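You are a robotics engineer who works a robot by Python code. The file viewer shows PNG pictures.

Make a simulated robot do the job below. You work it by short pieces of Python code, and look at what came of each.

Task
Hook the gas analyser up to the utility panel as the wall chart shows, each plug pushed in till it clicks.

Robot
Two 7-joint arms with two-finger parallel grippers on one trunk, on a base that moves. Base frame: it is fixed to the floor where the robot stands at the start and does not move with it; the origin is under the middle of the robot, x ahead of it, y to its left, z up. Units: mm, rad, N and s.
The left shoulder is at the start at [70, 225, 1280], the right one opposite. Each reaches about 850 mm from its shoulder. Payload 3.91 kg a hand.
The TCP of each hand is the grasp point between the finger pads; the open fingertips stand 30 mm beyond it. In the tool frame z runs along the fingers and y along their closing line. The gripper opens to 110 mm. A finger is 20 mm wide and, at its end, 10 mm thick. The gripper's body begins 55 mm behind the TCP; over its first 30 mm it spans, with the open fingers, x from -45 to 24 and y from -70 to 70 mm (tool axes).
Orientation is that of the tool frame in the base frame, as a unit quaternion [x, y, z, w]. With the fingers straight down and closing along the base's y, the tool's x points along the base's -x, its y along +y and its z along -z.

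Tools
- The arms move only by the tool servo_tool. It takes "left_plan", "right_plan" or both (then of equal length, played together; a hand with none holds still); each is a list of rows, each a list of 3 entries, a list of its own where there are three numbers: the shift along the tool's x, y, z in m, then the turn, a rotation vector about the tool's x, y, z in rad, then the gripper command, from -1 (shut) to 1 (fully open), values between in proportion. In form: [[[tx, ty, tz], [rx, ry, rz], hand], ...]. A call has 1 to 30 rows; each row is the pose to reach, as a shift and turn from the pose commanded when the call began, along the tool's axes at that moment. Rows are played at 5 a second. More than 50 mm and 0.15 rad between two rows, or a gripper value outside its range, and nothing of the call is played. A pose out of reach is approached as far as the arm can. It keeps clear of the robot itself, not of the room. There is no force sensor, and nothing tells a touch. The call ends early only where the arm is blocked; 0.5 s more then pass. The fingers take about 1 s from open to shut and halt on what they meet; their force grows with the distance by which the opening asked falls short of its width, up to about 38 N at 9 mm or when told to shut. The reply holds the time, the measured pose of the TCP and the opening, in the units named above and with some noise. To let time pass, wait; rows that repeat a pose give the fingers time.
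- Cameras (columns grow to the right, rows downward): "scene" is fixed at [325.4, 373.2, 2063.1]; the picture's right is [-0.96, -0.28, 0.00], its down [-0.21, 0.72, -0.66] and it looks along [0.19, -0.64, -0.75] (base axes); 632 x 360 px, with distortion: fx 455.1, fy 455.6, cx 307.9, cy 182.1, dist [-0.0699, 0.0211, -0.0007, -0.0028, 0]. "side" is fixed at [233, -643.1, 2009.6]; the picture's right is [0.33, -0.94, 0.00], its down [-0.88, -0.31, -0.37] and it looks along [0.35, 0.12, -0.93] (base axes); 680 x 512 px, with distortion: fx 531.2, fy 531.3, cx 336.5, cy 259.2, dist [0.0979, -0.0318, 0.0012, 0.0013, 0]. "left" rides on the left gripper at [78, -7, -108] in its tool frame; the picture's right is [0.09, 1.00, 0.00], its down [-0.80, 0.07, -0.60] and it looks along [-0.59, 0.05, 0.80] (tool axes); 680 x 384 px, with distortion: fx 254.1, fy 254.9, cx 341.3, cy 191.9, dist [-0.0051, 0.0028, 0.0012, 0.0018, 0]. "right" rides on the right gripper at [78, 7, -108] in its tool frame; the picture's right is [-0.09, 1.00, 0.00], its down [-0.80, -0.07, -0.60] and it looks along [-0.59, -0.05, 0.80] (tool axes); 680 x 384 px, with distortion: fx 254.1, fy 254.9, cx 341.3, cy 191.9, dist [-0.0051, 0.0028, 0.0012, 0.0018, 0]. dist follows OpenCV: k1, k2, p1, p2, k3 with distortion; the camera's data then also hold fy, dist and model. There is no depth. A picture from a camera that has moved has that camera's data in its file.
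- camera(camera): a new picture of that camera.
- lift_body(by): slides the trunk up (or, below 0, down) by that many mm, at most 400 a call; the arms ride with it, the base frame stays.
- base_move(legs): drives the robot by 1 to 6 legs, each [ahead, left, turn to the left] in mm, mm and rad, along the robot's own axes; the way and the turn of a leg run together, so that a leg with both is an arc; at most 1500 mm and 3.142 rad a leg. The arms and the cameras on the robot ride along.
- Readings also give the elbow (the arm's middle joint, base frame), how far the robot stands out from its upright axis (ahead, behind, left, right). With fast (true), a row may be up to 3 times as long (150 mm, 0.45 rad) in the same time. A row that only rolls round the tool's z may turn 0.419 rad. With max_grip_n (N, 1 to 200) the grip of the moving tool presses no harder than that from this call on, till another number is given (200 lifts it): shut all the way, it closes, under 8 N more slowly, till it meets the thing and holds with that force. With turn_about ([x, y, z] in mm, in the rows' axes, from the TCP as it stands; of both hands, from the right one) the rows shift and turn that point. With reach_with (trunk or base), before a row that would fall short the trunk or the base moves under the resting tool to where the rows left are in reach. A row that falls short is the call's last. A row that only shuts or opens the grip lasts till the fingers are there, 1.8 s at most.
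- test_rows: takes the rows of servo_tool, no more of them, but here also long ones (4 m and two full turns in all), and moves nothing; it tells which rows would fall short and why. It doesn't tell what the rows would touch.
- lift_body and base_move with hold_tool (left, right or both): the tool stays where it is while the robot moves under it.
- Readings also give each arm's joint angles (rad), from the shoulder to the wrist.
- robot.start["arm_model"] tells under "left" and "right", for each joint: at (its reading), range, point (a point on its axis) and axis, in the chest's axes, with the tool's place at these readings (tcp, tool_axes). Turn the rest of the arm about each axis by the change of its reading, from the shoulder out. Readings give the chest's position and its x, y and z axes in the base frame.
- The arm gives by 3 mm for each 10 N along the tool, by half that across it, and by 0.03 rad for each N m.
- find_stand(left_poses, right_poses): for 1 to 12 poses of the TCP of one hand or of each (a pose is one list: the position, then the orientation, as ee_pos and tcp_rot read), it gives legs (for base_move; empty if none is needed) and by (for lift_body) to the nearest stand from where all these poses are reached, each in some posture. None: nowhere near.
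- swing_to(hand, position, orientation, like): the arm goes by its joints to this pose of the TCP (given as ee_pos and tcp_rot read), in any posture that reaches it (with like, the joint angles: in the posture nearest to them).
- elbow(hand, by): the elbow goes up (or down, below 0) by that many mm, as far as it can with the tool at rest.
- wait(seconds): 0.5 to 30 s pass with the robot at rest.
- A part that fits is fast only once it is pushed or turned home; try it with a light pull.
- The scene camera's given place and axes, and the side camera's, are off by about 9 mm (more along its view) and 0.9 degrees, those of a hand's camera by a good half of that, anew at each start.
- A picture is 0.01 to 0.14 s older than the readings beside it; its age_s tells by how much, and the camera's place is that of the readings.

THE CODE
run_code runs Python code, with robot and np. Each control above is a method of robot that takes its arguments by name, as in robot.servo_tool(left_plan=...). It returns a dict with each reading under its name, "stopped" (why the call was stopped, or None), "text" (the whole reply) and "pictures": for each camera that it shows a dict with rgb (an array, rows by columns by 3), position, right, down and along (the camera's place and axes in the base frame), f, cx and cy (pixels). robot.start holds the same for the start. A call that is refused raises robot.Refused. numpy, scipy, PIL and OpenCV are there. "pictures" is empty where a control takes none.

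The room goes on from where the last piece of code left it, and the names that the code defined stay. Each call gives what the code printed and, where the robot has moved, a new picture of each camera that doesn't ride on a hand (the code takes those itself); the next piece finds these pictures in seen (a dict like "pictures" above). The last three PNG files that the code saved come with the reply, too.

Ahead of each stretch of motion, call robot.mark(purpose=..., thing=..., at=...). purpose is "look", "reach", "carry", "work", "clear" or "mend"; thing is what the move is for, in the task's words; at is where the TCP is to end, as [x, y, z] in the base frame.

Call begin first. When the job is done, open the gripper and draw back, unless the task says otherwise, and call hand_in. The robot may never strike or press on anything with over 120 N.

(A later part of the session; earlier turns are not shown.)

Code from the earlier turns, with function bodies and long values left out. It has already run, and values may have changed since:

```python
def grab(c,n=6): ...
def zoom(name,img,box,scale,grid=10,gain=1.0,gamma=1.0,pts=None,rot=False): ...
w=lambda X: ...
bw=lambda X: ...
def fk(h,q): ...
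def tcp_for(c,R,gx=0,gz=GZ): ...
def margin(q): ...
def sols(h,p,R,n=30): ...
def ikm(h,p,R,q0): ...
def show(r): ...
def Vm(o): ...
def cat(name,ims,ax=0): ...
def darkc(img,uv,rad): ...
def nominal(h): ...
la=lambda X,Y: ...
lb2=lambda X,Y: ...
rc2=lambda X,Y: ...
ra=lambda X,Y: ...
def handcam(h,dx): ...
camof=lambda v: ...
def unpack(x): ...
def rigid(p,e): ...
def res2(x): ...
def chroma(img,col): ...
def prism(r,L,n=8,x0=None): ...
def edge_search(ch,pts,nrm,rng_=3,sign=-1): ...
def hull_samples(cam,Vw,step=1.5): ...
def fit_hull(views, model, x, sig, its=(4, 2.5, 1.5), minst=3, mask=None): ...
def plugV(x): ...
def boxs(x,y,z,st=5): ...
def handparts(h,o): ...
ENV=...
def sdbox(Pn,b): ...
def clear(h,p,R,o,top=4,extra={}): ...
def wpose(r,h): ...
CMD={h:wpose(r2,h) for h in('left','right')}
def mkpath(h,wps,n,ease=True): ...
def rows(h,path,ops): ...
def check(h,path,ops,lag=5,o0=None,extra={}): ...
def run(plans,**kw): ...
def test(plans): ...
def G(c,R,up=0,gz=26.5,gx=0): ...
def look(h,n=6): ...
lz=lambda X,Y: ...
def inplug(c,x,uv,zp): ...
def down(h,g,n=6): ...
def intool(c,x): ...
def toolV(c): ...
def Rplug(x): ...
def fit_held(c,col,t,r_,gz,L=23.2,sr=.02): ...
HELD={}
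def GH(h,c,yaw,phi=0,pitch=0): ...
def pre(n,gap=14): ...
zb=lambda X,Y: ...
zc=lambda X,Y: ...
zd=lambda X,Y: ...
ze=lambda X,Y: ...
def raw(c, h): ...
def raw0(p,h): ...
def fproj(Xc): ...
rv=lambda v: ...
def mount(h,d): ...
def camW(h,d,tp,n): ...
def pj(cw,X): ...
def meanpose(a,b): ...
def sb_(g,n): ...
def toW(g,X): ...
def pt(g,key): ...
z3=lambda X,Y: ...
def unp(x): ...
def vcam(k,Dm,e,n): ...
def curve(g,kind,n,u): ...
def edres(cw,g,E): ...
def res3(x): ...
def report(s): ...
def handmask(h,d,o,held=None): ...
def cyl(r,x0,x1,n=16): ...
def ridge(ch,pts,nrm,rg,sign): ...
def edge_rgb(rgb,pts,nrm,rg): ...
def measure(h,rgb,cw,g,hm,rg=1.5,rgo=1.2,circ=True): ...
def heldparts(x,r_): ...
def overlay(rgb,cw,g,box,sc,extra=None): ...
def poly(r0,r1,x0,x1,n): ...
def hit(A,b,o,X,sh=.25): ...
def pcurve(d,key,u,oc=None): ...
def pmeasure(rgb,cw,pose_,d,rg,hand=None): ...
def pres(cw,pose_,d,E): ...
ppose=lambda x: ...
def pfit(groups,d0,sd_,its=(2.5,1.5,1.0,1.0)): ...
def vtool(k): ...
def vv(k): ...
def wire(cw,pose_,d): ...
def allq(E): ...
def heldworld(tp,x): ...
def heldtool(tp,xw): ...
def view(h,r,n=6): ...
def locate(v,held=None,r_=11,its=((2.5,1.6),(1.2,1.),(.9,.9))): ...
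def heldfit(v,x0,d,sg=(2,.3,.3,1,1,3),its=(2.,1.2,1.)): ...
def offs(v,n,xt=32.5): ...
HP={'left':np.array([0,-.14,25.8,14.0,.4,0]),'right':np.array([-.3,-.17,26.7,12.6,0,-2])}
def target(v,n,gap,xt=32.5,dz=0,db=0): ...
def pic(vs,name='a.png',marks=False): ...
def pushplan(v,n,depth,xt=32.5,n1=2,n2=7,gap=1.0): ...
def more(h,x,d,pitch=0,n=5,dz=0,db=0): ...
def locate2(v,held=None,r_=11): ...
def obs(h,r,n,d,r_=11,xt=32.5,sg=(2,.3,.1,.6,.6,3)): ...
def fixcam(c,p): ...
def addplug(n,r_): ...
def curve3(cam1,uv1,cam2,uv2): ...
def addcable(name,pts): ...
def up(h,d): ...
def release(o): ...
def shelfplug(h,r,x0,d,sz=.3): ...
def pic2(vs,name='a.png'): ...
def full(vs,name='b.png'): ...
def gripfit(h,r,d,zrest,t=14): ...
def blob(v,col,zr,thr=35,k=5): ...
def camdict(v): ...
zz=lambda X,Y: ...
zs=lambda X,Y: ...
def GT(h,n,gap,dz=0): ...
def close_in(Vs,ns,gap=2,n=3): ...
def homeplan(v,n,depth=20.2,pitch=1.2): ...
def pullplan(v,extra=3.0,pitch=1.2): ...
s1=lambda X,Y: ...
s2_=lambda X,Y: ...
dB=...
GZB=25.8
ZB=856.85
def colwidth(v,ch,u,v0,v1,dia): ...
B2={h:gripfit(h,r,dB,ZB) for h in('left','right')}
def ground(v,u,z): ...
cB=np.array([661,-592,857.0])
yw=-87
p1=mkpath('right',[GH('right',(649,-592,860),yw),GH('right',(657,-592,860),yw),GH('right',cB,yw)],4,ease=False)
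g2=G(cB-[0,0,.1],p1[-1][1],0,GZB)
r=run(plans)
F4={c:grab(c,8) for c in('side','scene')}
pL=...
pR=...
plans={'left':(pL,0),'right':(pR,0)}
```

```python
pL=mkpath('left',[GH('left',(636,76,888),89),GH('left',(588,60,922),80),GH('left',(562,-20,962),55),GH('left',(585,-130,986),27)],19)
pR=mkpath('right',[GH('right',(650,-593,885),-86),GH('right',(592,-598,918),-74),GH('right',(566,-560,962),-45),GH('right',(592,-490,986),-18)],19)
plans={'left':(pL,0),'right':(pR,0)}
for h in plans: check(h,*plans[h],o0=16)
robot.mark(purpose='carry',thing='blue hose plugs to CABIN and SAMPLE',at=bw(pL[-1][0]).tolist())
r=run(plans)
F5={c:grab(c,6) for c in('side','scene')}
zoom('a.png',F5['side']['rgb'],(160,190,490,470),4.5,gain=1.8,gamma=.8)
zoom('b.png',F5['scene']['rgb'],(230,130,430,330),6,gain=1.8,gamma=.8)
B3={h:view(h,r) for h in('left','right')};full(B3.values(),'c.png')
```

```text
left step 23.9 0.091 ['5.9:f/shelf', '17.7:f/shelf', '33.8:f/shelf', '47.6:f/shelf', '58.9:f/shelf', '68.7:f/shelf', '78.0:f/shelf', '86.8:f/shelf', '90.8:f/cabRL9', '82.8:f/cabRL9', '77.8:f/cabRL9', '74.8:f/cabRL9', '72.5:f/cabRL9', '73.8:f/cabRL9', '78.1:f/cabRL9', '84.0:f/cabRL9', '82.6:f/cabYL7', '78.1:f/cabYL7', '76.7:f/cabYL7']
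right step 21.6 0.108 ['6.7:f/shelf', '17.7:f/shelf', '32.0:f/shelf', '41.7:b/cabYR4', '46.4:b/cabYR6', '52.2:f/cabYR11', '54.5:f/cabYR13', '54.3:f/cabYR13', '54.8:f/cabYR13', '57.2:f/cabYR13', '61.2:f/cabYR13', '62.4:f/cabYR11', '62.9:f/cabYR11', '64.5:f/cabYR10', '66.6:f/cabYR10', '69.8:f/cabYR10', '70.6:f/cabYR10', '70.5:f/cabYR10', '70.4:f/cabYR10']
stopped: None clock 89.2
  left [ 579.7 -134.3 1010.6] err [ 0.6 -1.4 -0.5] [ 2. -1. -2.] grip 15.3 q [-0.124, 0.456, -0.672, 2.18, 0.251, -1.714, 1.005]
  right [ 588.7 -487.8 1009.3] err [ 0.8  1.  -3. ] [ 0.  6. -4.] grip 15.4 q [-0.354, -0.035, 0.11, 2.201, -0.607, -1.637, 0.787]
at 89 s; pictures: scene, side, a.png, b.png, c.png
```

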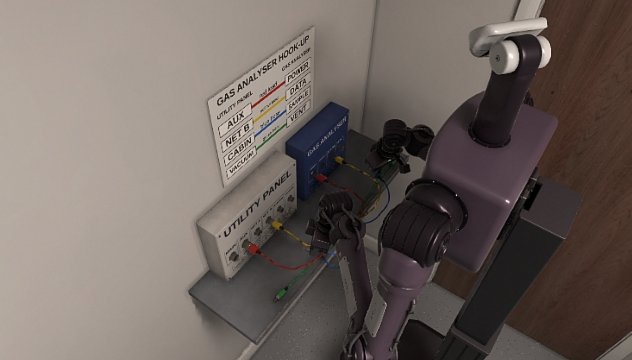

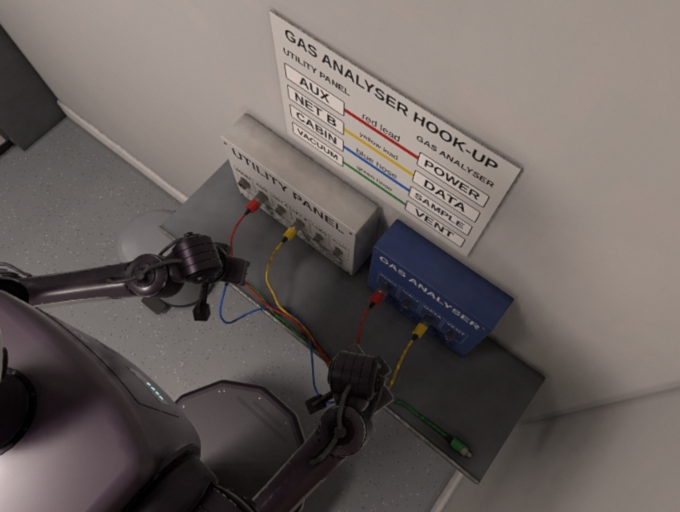

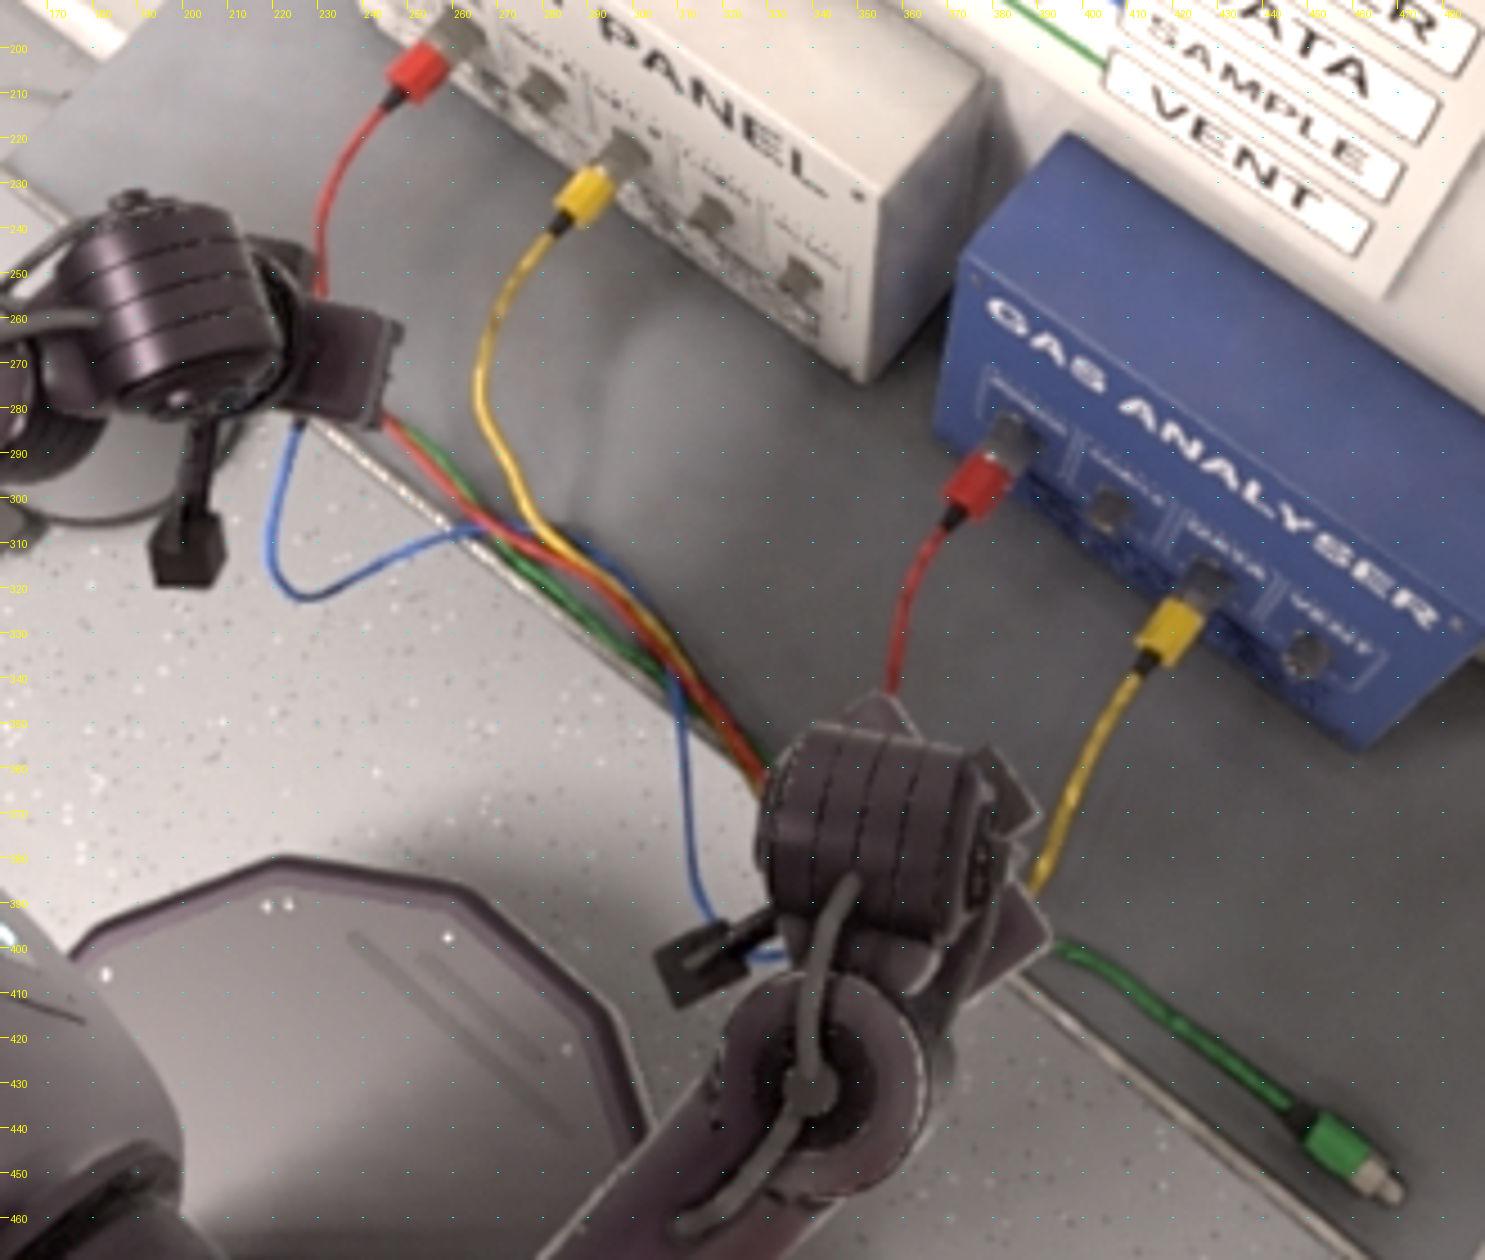

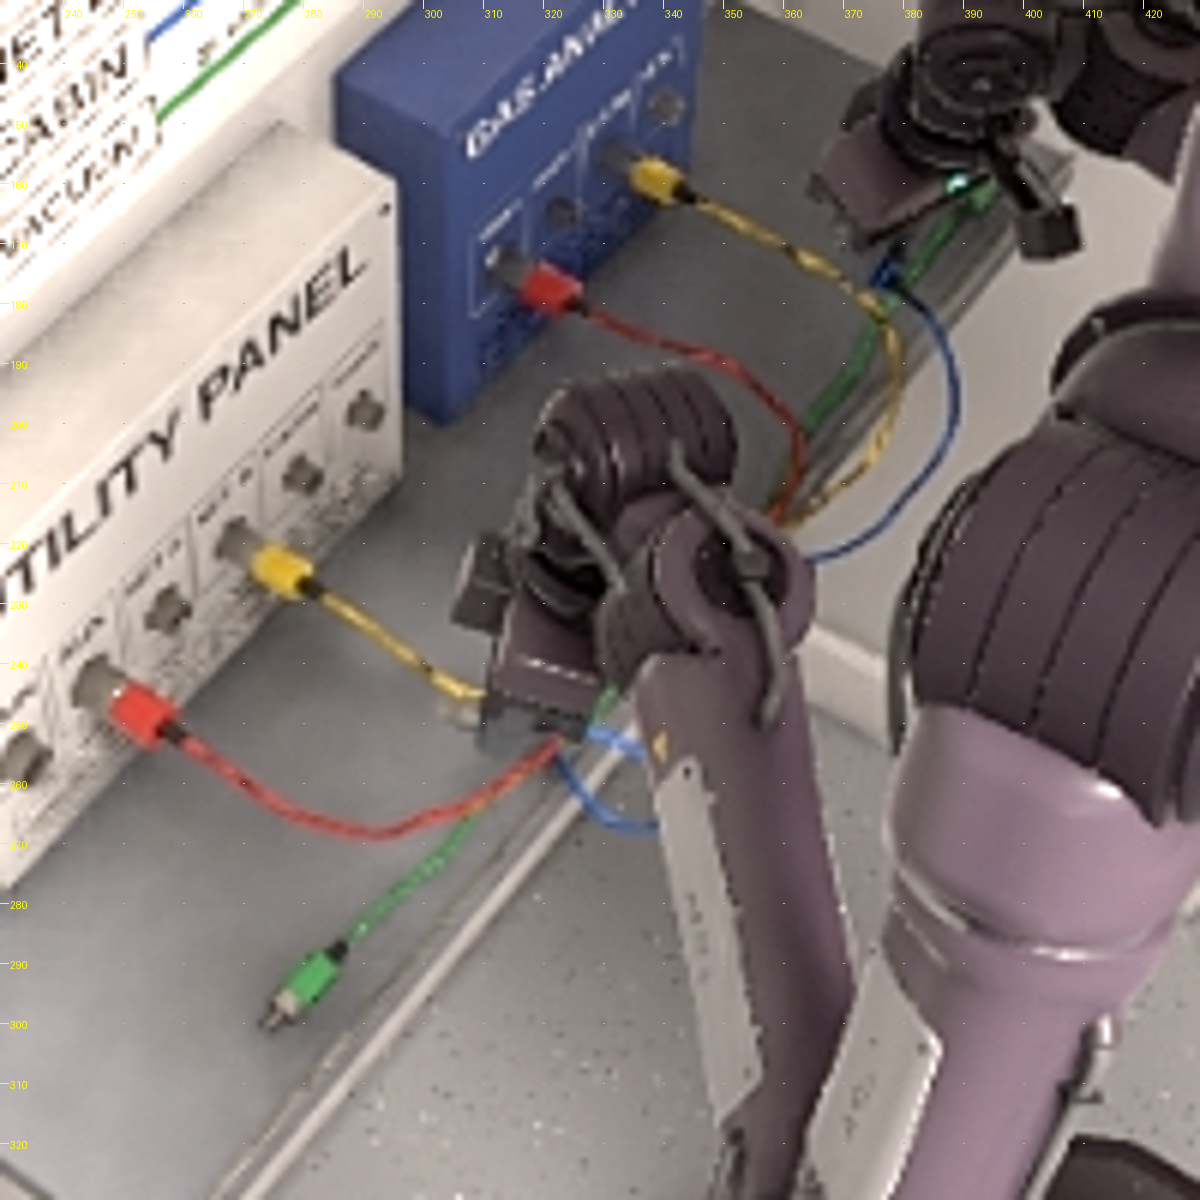

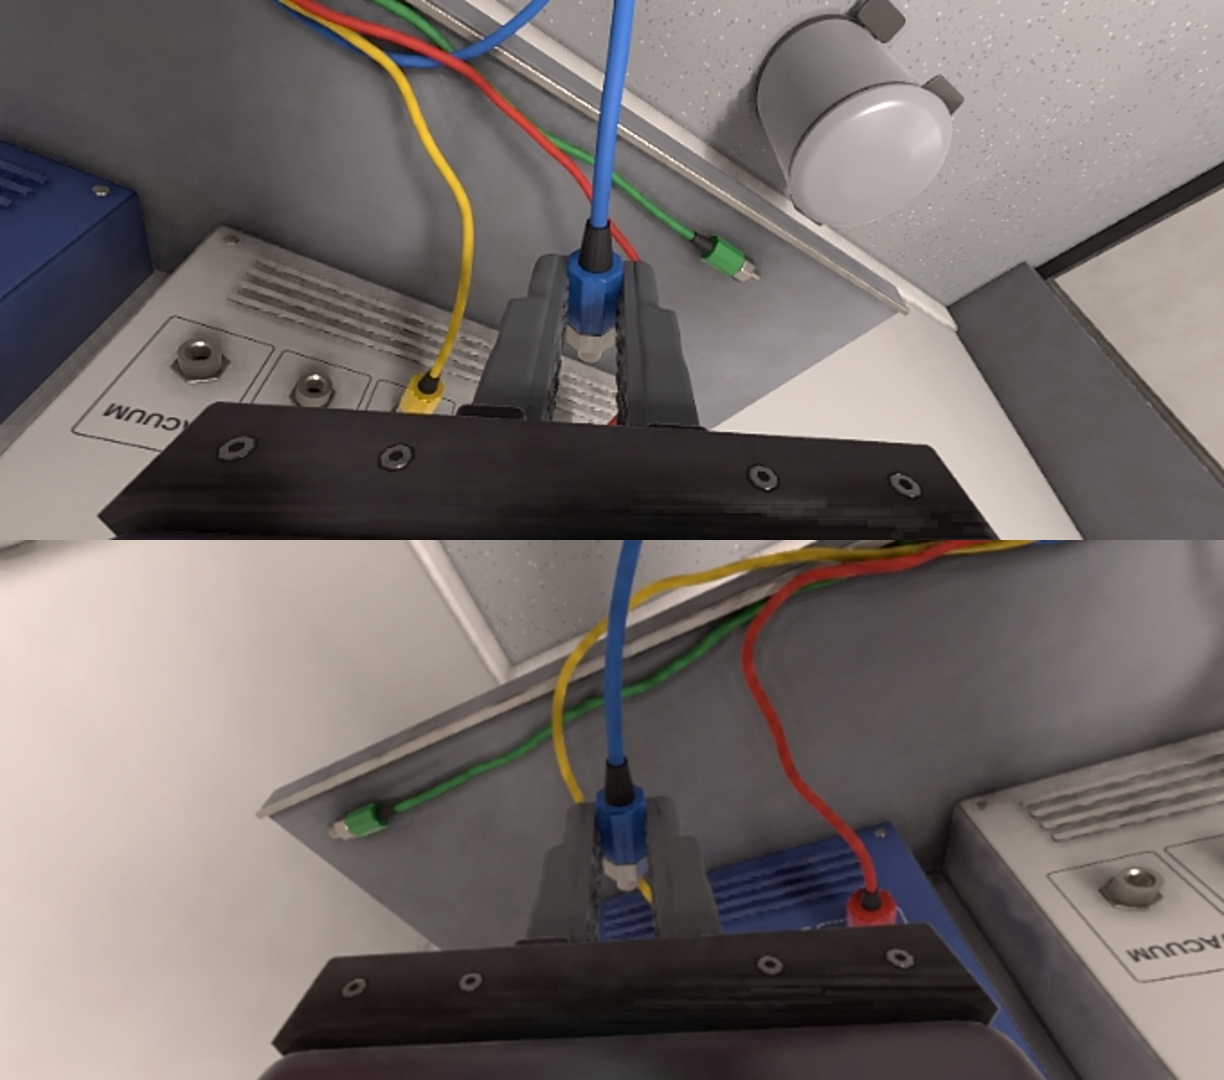

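```python
pL=mkpath('left',[GH('left',(625,-185,986),13),GH('left',(675,-210,970),3),GT('left','CABIN',7,0)],12)
pR=mkpath('right',[GH('right',(630,-462,984),-8),GH('right',(675,-452,970),-1.5),GT('right','SAMPLE',8,.5)],12)
plans={'left':(pL,0),'right':(pR,0)}
for h in plans: check(h,*plans[h],o0=16)
robot.mark(purpose='carry',thing='blue hose plugs to CABIN and SAMPLE',at=bw(pL[-1][0]).tolist())
r=run(plans)
NS={'left':'CABIN','right':'SAMPLE'}
B4={h:obs(h,r,n,dB,8.3) for h,n in NS.items()}
for h in B4:
    v=dict(B4[h]);print(h,'free depth',heldfit(v,HP[h],dB,sg=(3,.3,3,.6,.6,3)).round(2))
pic(B4.values(),marks=True);full(B4.values())
```

```text
left step 21.7 0.071 ['74.8:f/cabYL7', '69.7:f/cabYL7', '63.4:f/cabYL7', '58.6:f/cabYL7', '53.5:f/cabYL7', '44.4:f/cabYL6', '35.7:f/cabYL4', '31.3:f/cabYL5', '29.9:f/cabYL4', '27.5:f/plugNETB', '26.9:f/plugNETB', '26.9:f/plugNETB']
right step 18.2 0.055 ['69.8:f/cabYR10', '67.5:f/cabYR9', '63.8:f/cabYR7', '59.0:f/cabRR8', '50.3:f/cabRR7', '40.2:f/cabRR7', '31.6:f/cabRR7', '28.1:f/cabRR6', '29.0:f/cabRR4', '25.4:f/plugPOWER', '25.1:f/plugPOWER', '25.1:f/plugPOWER']
stopped: None clock 92.0
  left [ 717.5 -216.1  973.1] err [-0.1 -2.6 -0.6] [ 4. -3. -3.] grip 15.3 q [0.162, 0.056, -0.538, 1.634, 0.014, -1.538, 0.539]
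  right [ 718.3 -450.6  972.7] err [-0.   0.8 -2.6] [ 2.  8. -8.] grip 15.4 q [0.061, 0.019, 0.007, 1.71, -0.653, -1.531, 0.635]
  left CABIN: tip-mouth [-7.28 -2.02 -0.02] yaw/pitch/roll [ 0.1  -0.53  0.74] held [-0.62 -0.11 25.95 13.4   0.2   0.55] n [ 0.7  0.1 -0.5] 200 med 0.17 tool-cmd [-0.5 -2.  -0.4]
  right SAMPLE: tip-mouth [-8.39 -1.49 -0.18] yaw/pitch/roll [-0.5  -0.67  0.38] held [ 1.58 -0.1  26.6  12.55 -0.35  0.37] n [ 0.6 -1.4 -0.7] 155 med 0.22 tool-cmd [-0.4 -1.  -1.1]
left free depth [-0.28 -0.1  25.4  13.6   0.18  0.65]
right free depth [ 2.4  -0.06 25.17 13.34 -0.35  0.1 ]
at 92 s; pictures: scene, side, a.png, b.png
```

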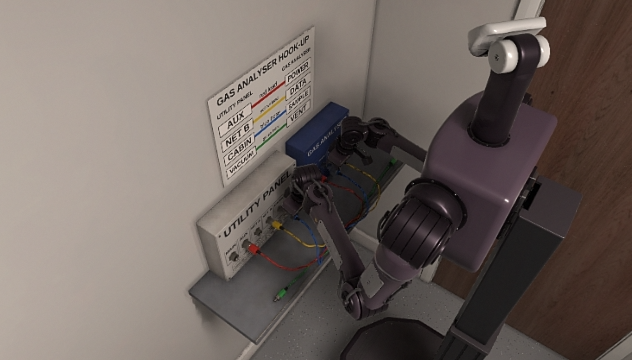

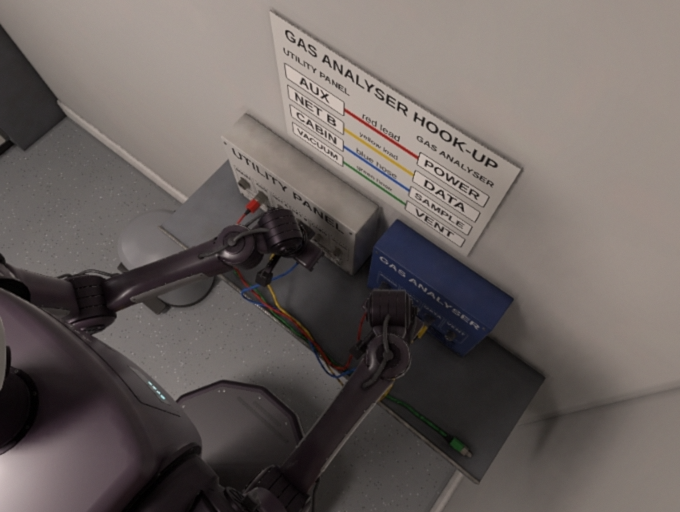

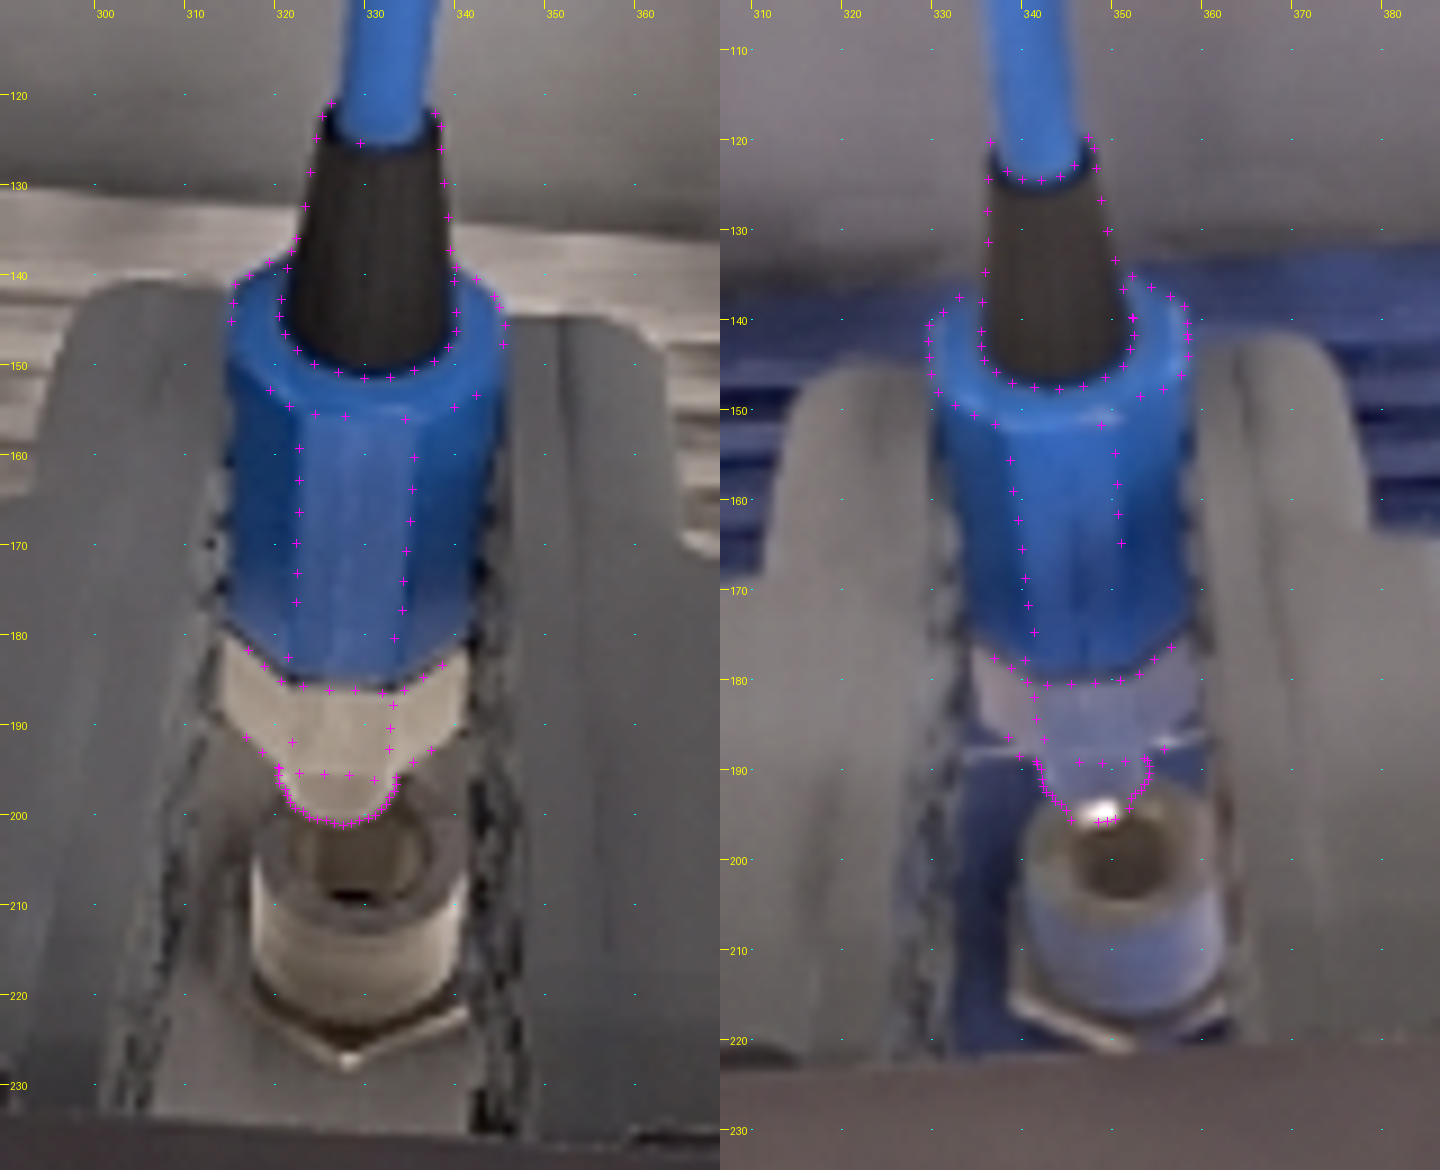

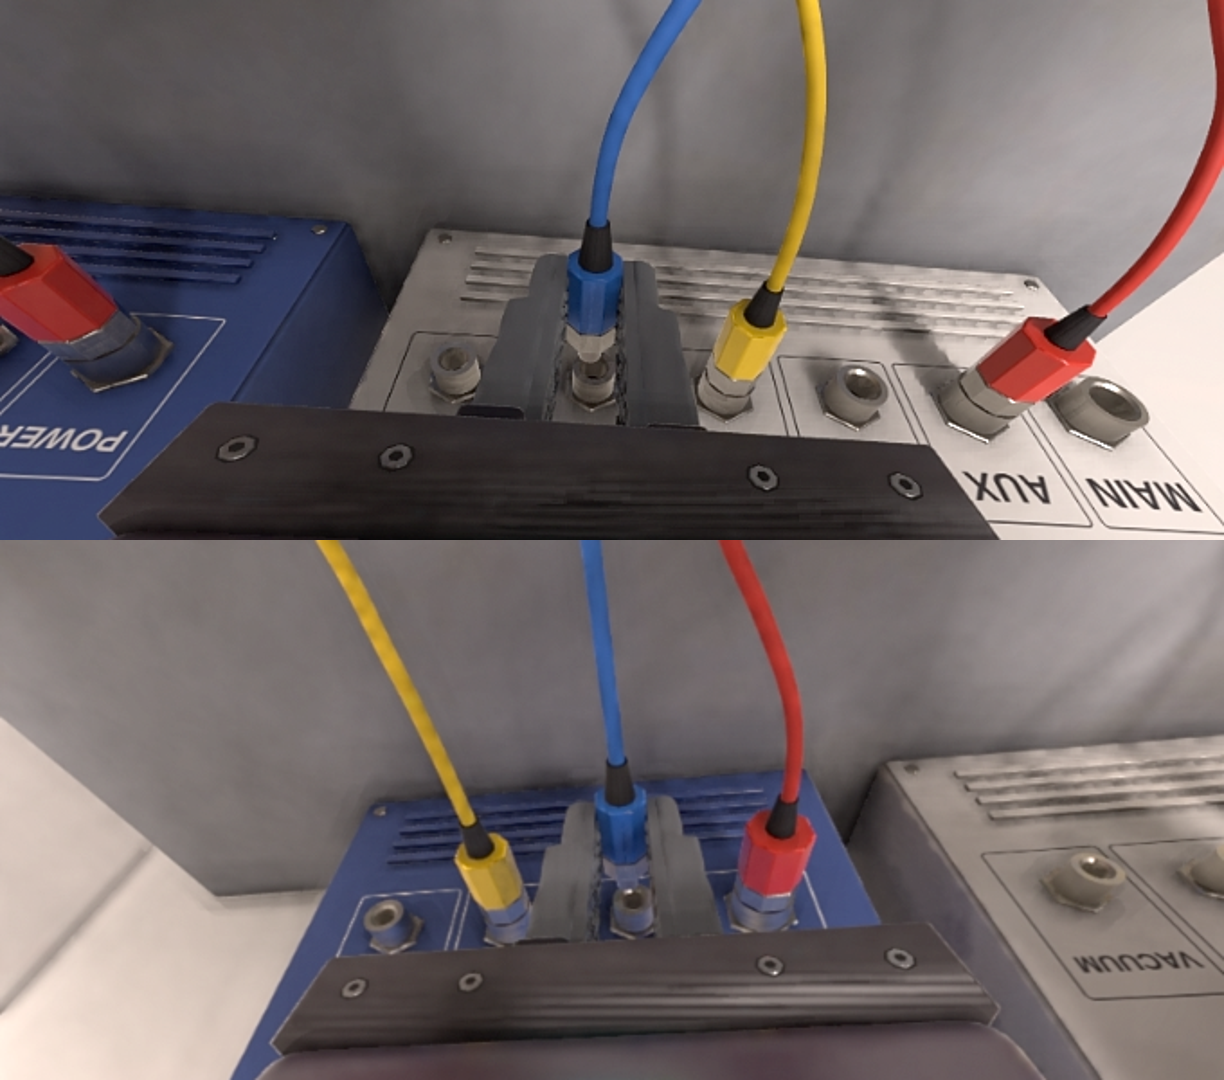

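```python
HP['right'][2]=26.25;HP['right'][3]=13.2;heldfit(B4['right'],HP['right'],dB,sg=(2,.3,.1,.6,.6,3));offs(B4['right'],'SAMPLE')
plans=close_in(B4,NS)
robot.mark(purpose='carry',thing='blue hose plugs to CABIN and SAMPLE',at=bw(plans['left'][0][-1][0]).tolist())
r=run(plans)
B5={h:obs(h,r,n,dB,8.3) for h,n in NS.items()}
pic(B5.values())
```

```text
right SAMPLE: tip-mouth [-8.63 -1.47  0.11] yaw/pitch/roll [-0.49 -0.63  0.32] held [ 1.75 -0.09 26.24 12.59 -0.34  0.31] n [ 0.6 -1.4 -0.7] 155 med 0.24 tool-cmd [-0.4 -1.  -1.1]
stopped: None clock 93.0
  left [ 722.5 -213.   972.3] err [-0.1  0.5 -1.3] [-1. -2.  3.] grip 15.3 q [0.169, 0.04, -0.51, 1.616, 0.005, -1.539, 0.522]
  right [ 725.7 -450.6  972.8] err [ 0.9  0.6 -1.7] [-5. -0.  3.] grip 15.4 q [0.093, 0.016, 0.003, 1.679, -0.653, -1.541, 0.627]
  left CABIN: tip-mouth [-1.94  0.35 -0.49] yaw/pitch/roll [ 0.01 -0.03  0.61] held [-0.6  -0.12 25.95 13.4   0.17  0.65] n [ 1.  -0.2 -0.3] 196 med 0.19 tool-cmd [ 0.1  0.4 -0.5]
  right SAMPLE: tip-mouth [-1.91 -0.33 -0.98] yaw/pitch/roll [-0.08  0.89 -0.05] held [ 1.85 -0.07 26.25 13.53 -0.46  0.21] n [ 0.9 -1.3 -1.2] 152 med 0.18 tool-cmd [ 0.2 -0.2 -0.5]
at 93 s; pictures: scene, side, a.png
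```

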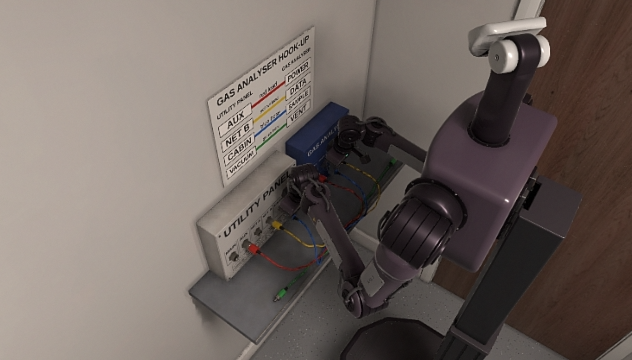

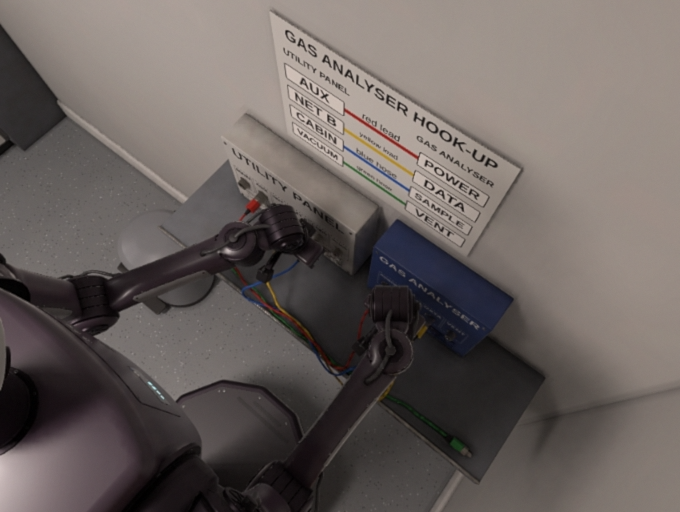

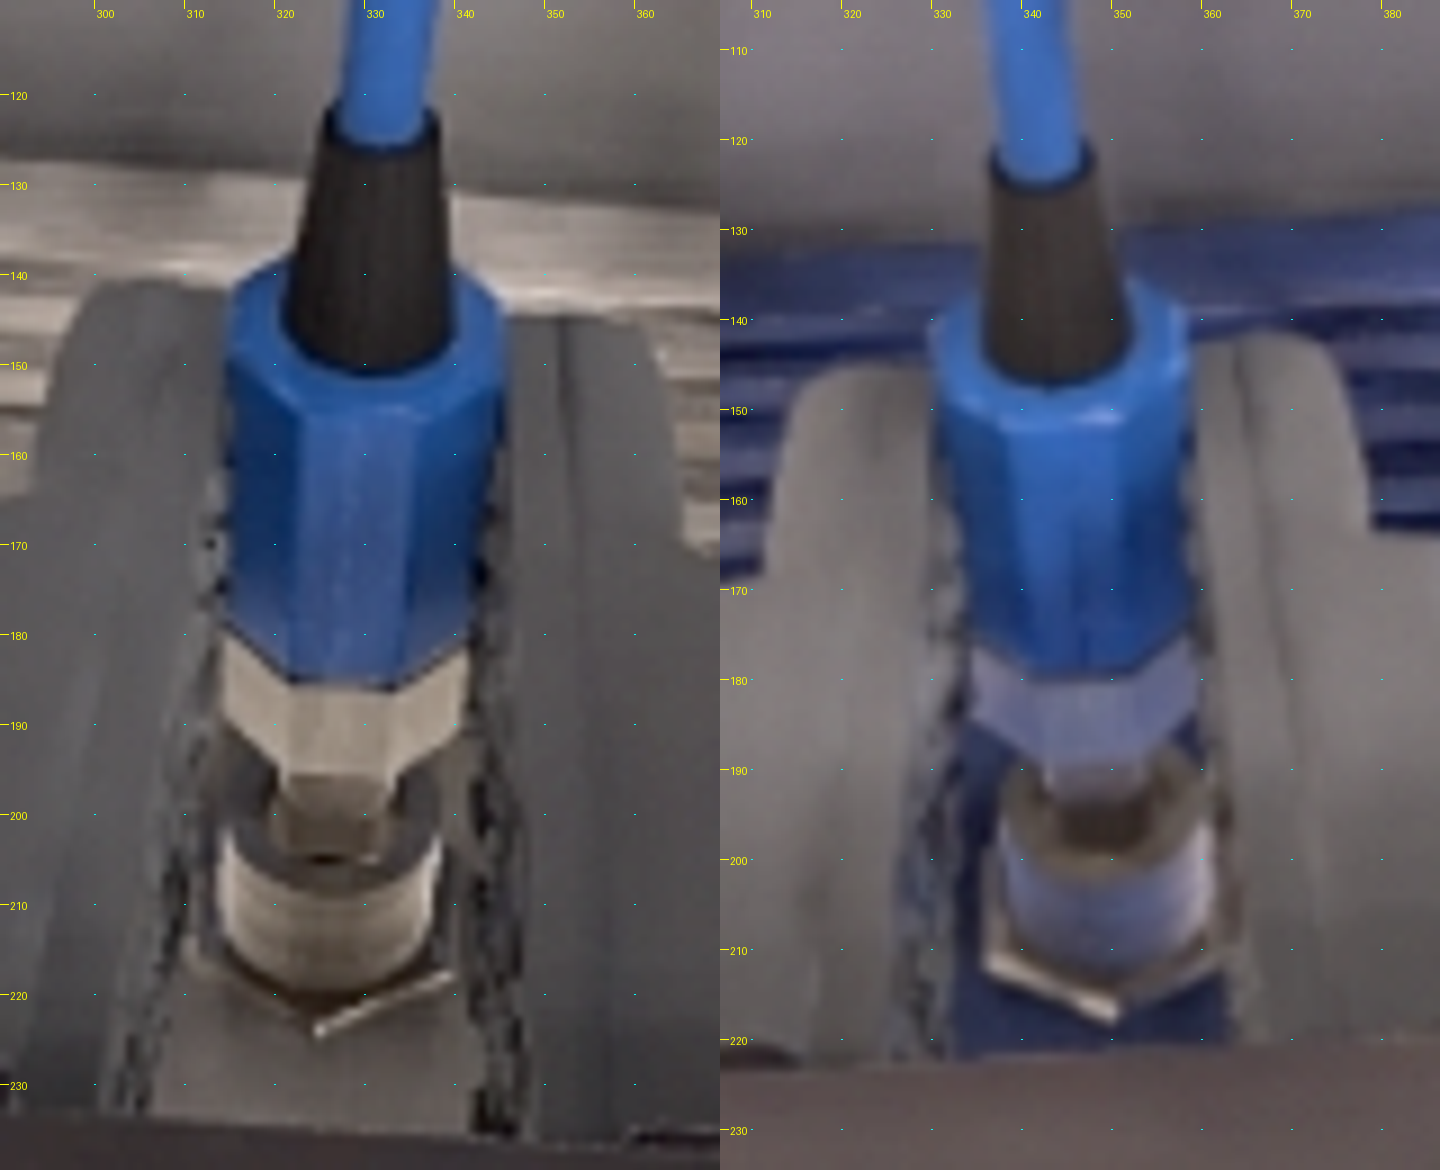

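```python
plans={h:(homeplan(B5[h],n),0) for h,n in NS.items()}
robot.mark(purpose='work',thing='blue hose plugs into CABIN and SAMPLE',at=bw(plans['left'][0][-1][0]).tolist())
r=run(plans);print(w(r['chest position']).round(1))
B6={h:obs(h,r,n,dB,8.3) for h,n in NS.items()}
pic(B6.values())
```

```text
stopped: None clock 95.4
  left [ 736.6 -213.5  973.5] err [-7.6 -0.   0.5] [ 3. 15.  5.] grip 15.3 q [0.223, 0.016, -0.497, 1.536, 0.002, -1.522, 0.513]
  right [ 737.  -450.9  973.9] err [-9.2  0.4  0. ] [ 3. 18.  8.] grip 15.4 q [0.141, 0.028, -0.002, 1.614, -0.642, -1.506, 0.616]
[ 221.  -254.4 1408.2]
  left CABIN: tip-mouth [10.99  0.11 -0.03] yaw/pitch/roll [ 0.32 -0.19  1.15] held [-0.59 -0.07 25.96 13.46  0.21  0.93] n [ 1.1  0.1 -0.6] 206 med 0.29 tool-cmd [-8.8 -0.2  0.5]
  right SAMPLE: tip-mouth [9.95 0.28 0.75] yaw/pitch/roll [ 0.56 -0.5   0.38] held [ 1.96 -0.02 26.25 13.21 -0.27  0.26] n [ 0.4 -0.5 -0.3] 139 med 0.22 tool-cmd [-9.7 -0.2  1.1]
at 95 s; pictures: scene, side, a.png
```

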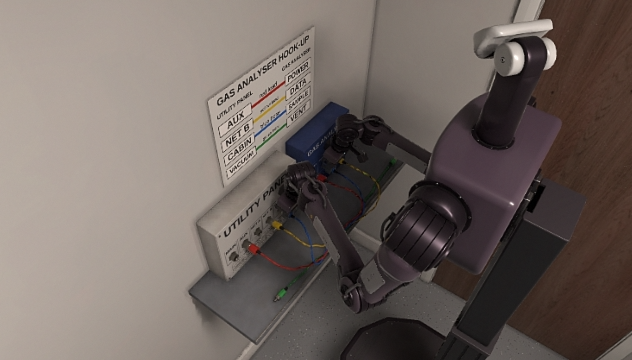

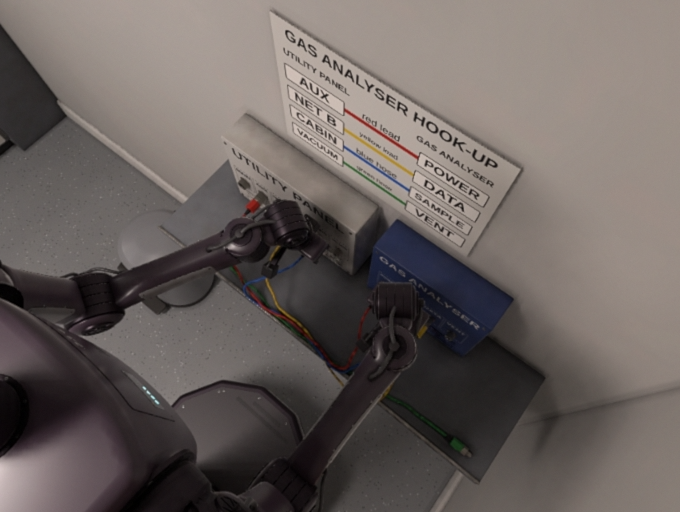

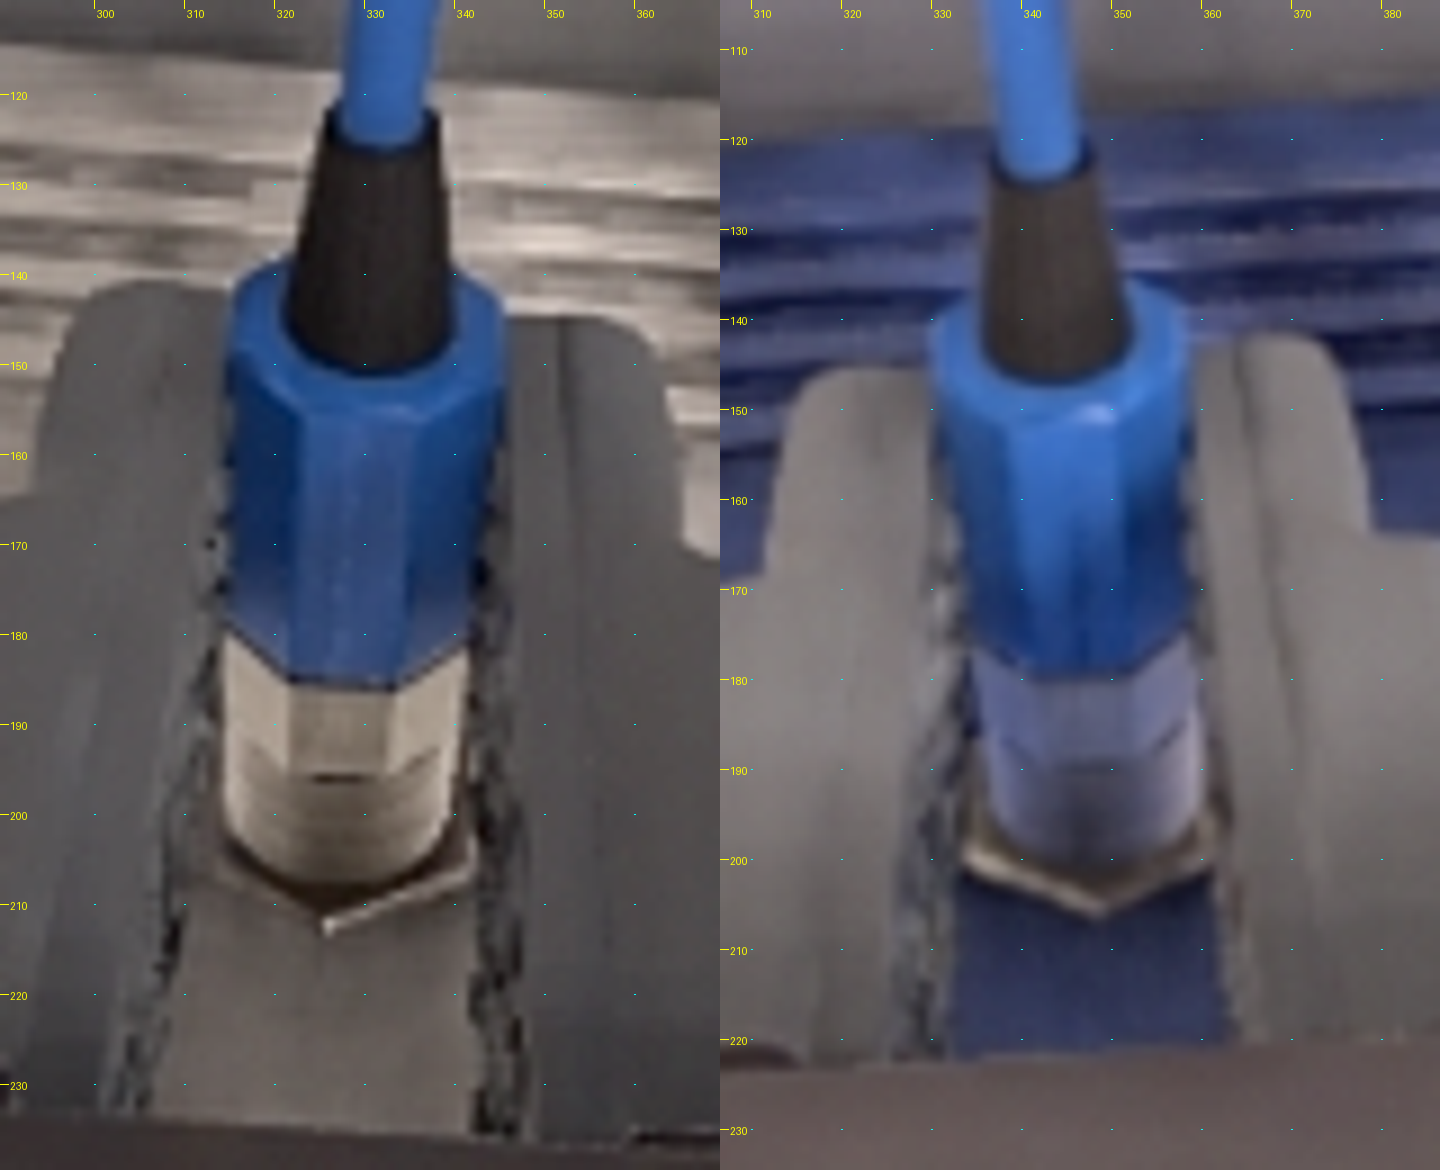

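```python
plans={h:(pullplan(B6[h]),0) for h in NS}
robot.mark(purpose='work',thing='blue hose plugs, light pull',at=bw(plans['left'][0][-1][0]).tolist())
r=run(plans);print(w(r['chest position']).round(1))
B7={h:obs(h,r,n,dB,8.3) for h,n in NS.items()}
pic(B7.values())
F6={c:grab(c,8) for c in('side','scene')};Cs={c:fixcam(c,F6[c]) for c in F6}
zoom('b.png',F6['side']['rgb'],(190,230,490,480),5,gain=1.8,gamma=.8)
zoom('c.png',F6['scene']['rgb'],(240,130,420,320),7,gain=1.8,gamma=.8)
```

```text
stopped: None clock 96.5
  left [ 736.7 -213.5  973.6] err [ 3.7 -0.  -0. ] [ 2. -3.  9.] grip 15.3 q [0.201, 0.028, -0.506, 1.578, 0.009, -1.532, 0.518]
  right [ 737.1 -450.8  974. ] err [ 3.1  0.4 -0.5] [3. 1. 8.] grip 15.4 q [0.115, 0.019, 0.005, 1.655, -0.648, -1.522, 0.613]
[ 232.5 -255.6 1409.3]
  left CABIN: tip-mouth [10.92  0.17 -0.11] yaw/pitch/roll [0.5  0.03 1.06] held [-0.56 -0.06 25.96 13.53  0.22  0.99] n [ 1.2 -0.1  0.2] 204 med 0.23 tool-cmd [ 2.5 -0.3 -0.1]
  right SAMPLE: tip-mouth [9.96 0.47 0.95] yaw/pitch/roll [ 0.81 -0.61  0.97] held [ 1.94  0.05 26.24 12.82 -0.01  0.9 ] n [ 1.  -0.8 -1. ] 142 med 0.26 tool-cmd [ 2.6 -0.2  0.6]
at 97 s; pictures: scene, side, a.png, b.png, c.png
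```

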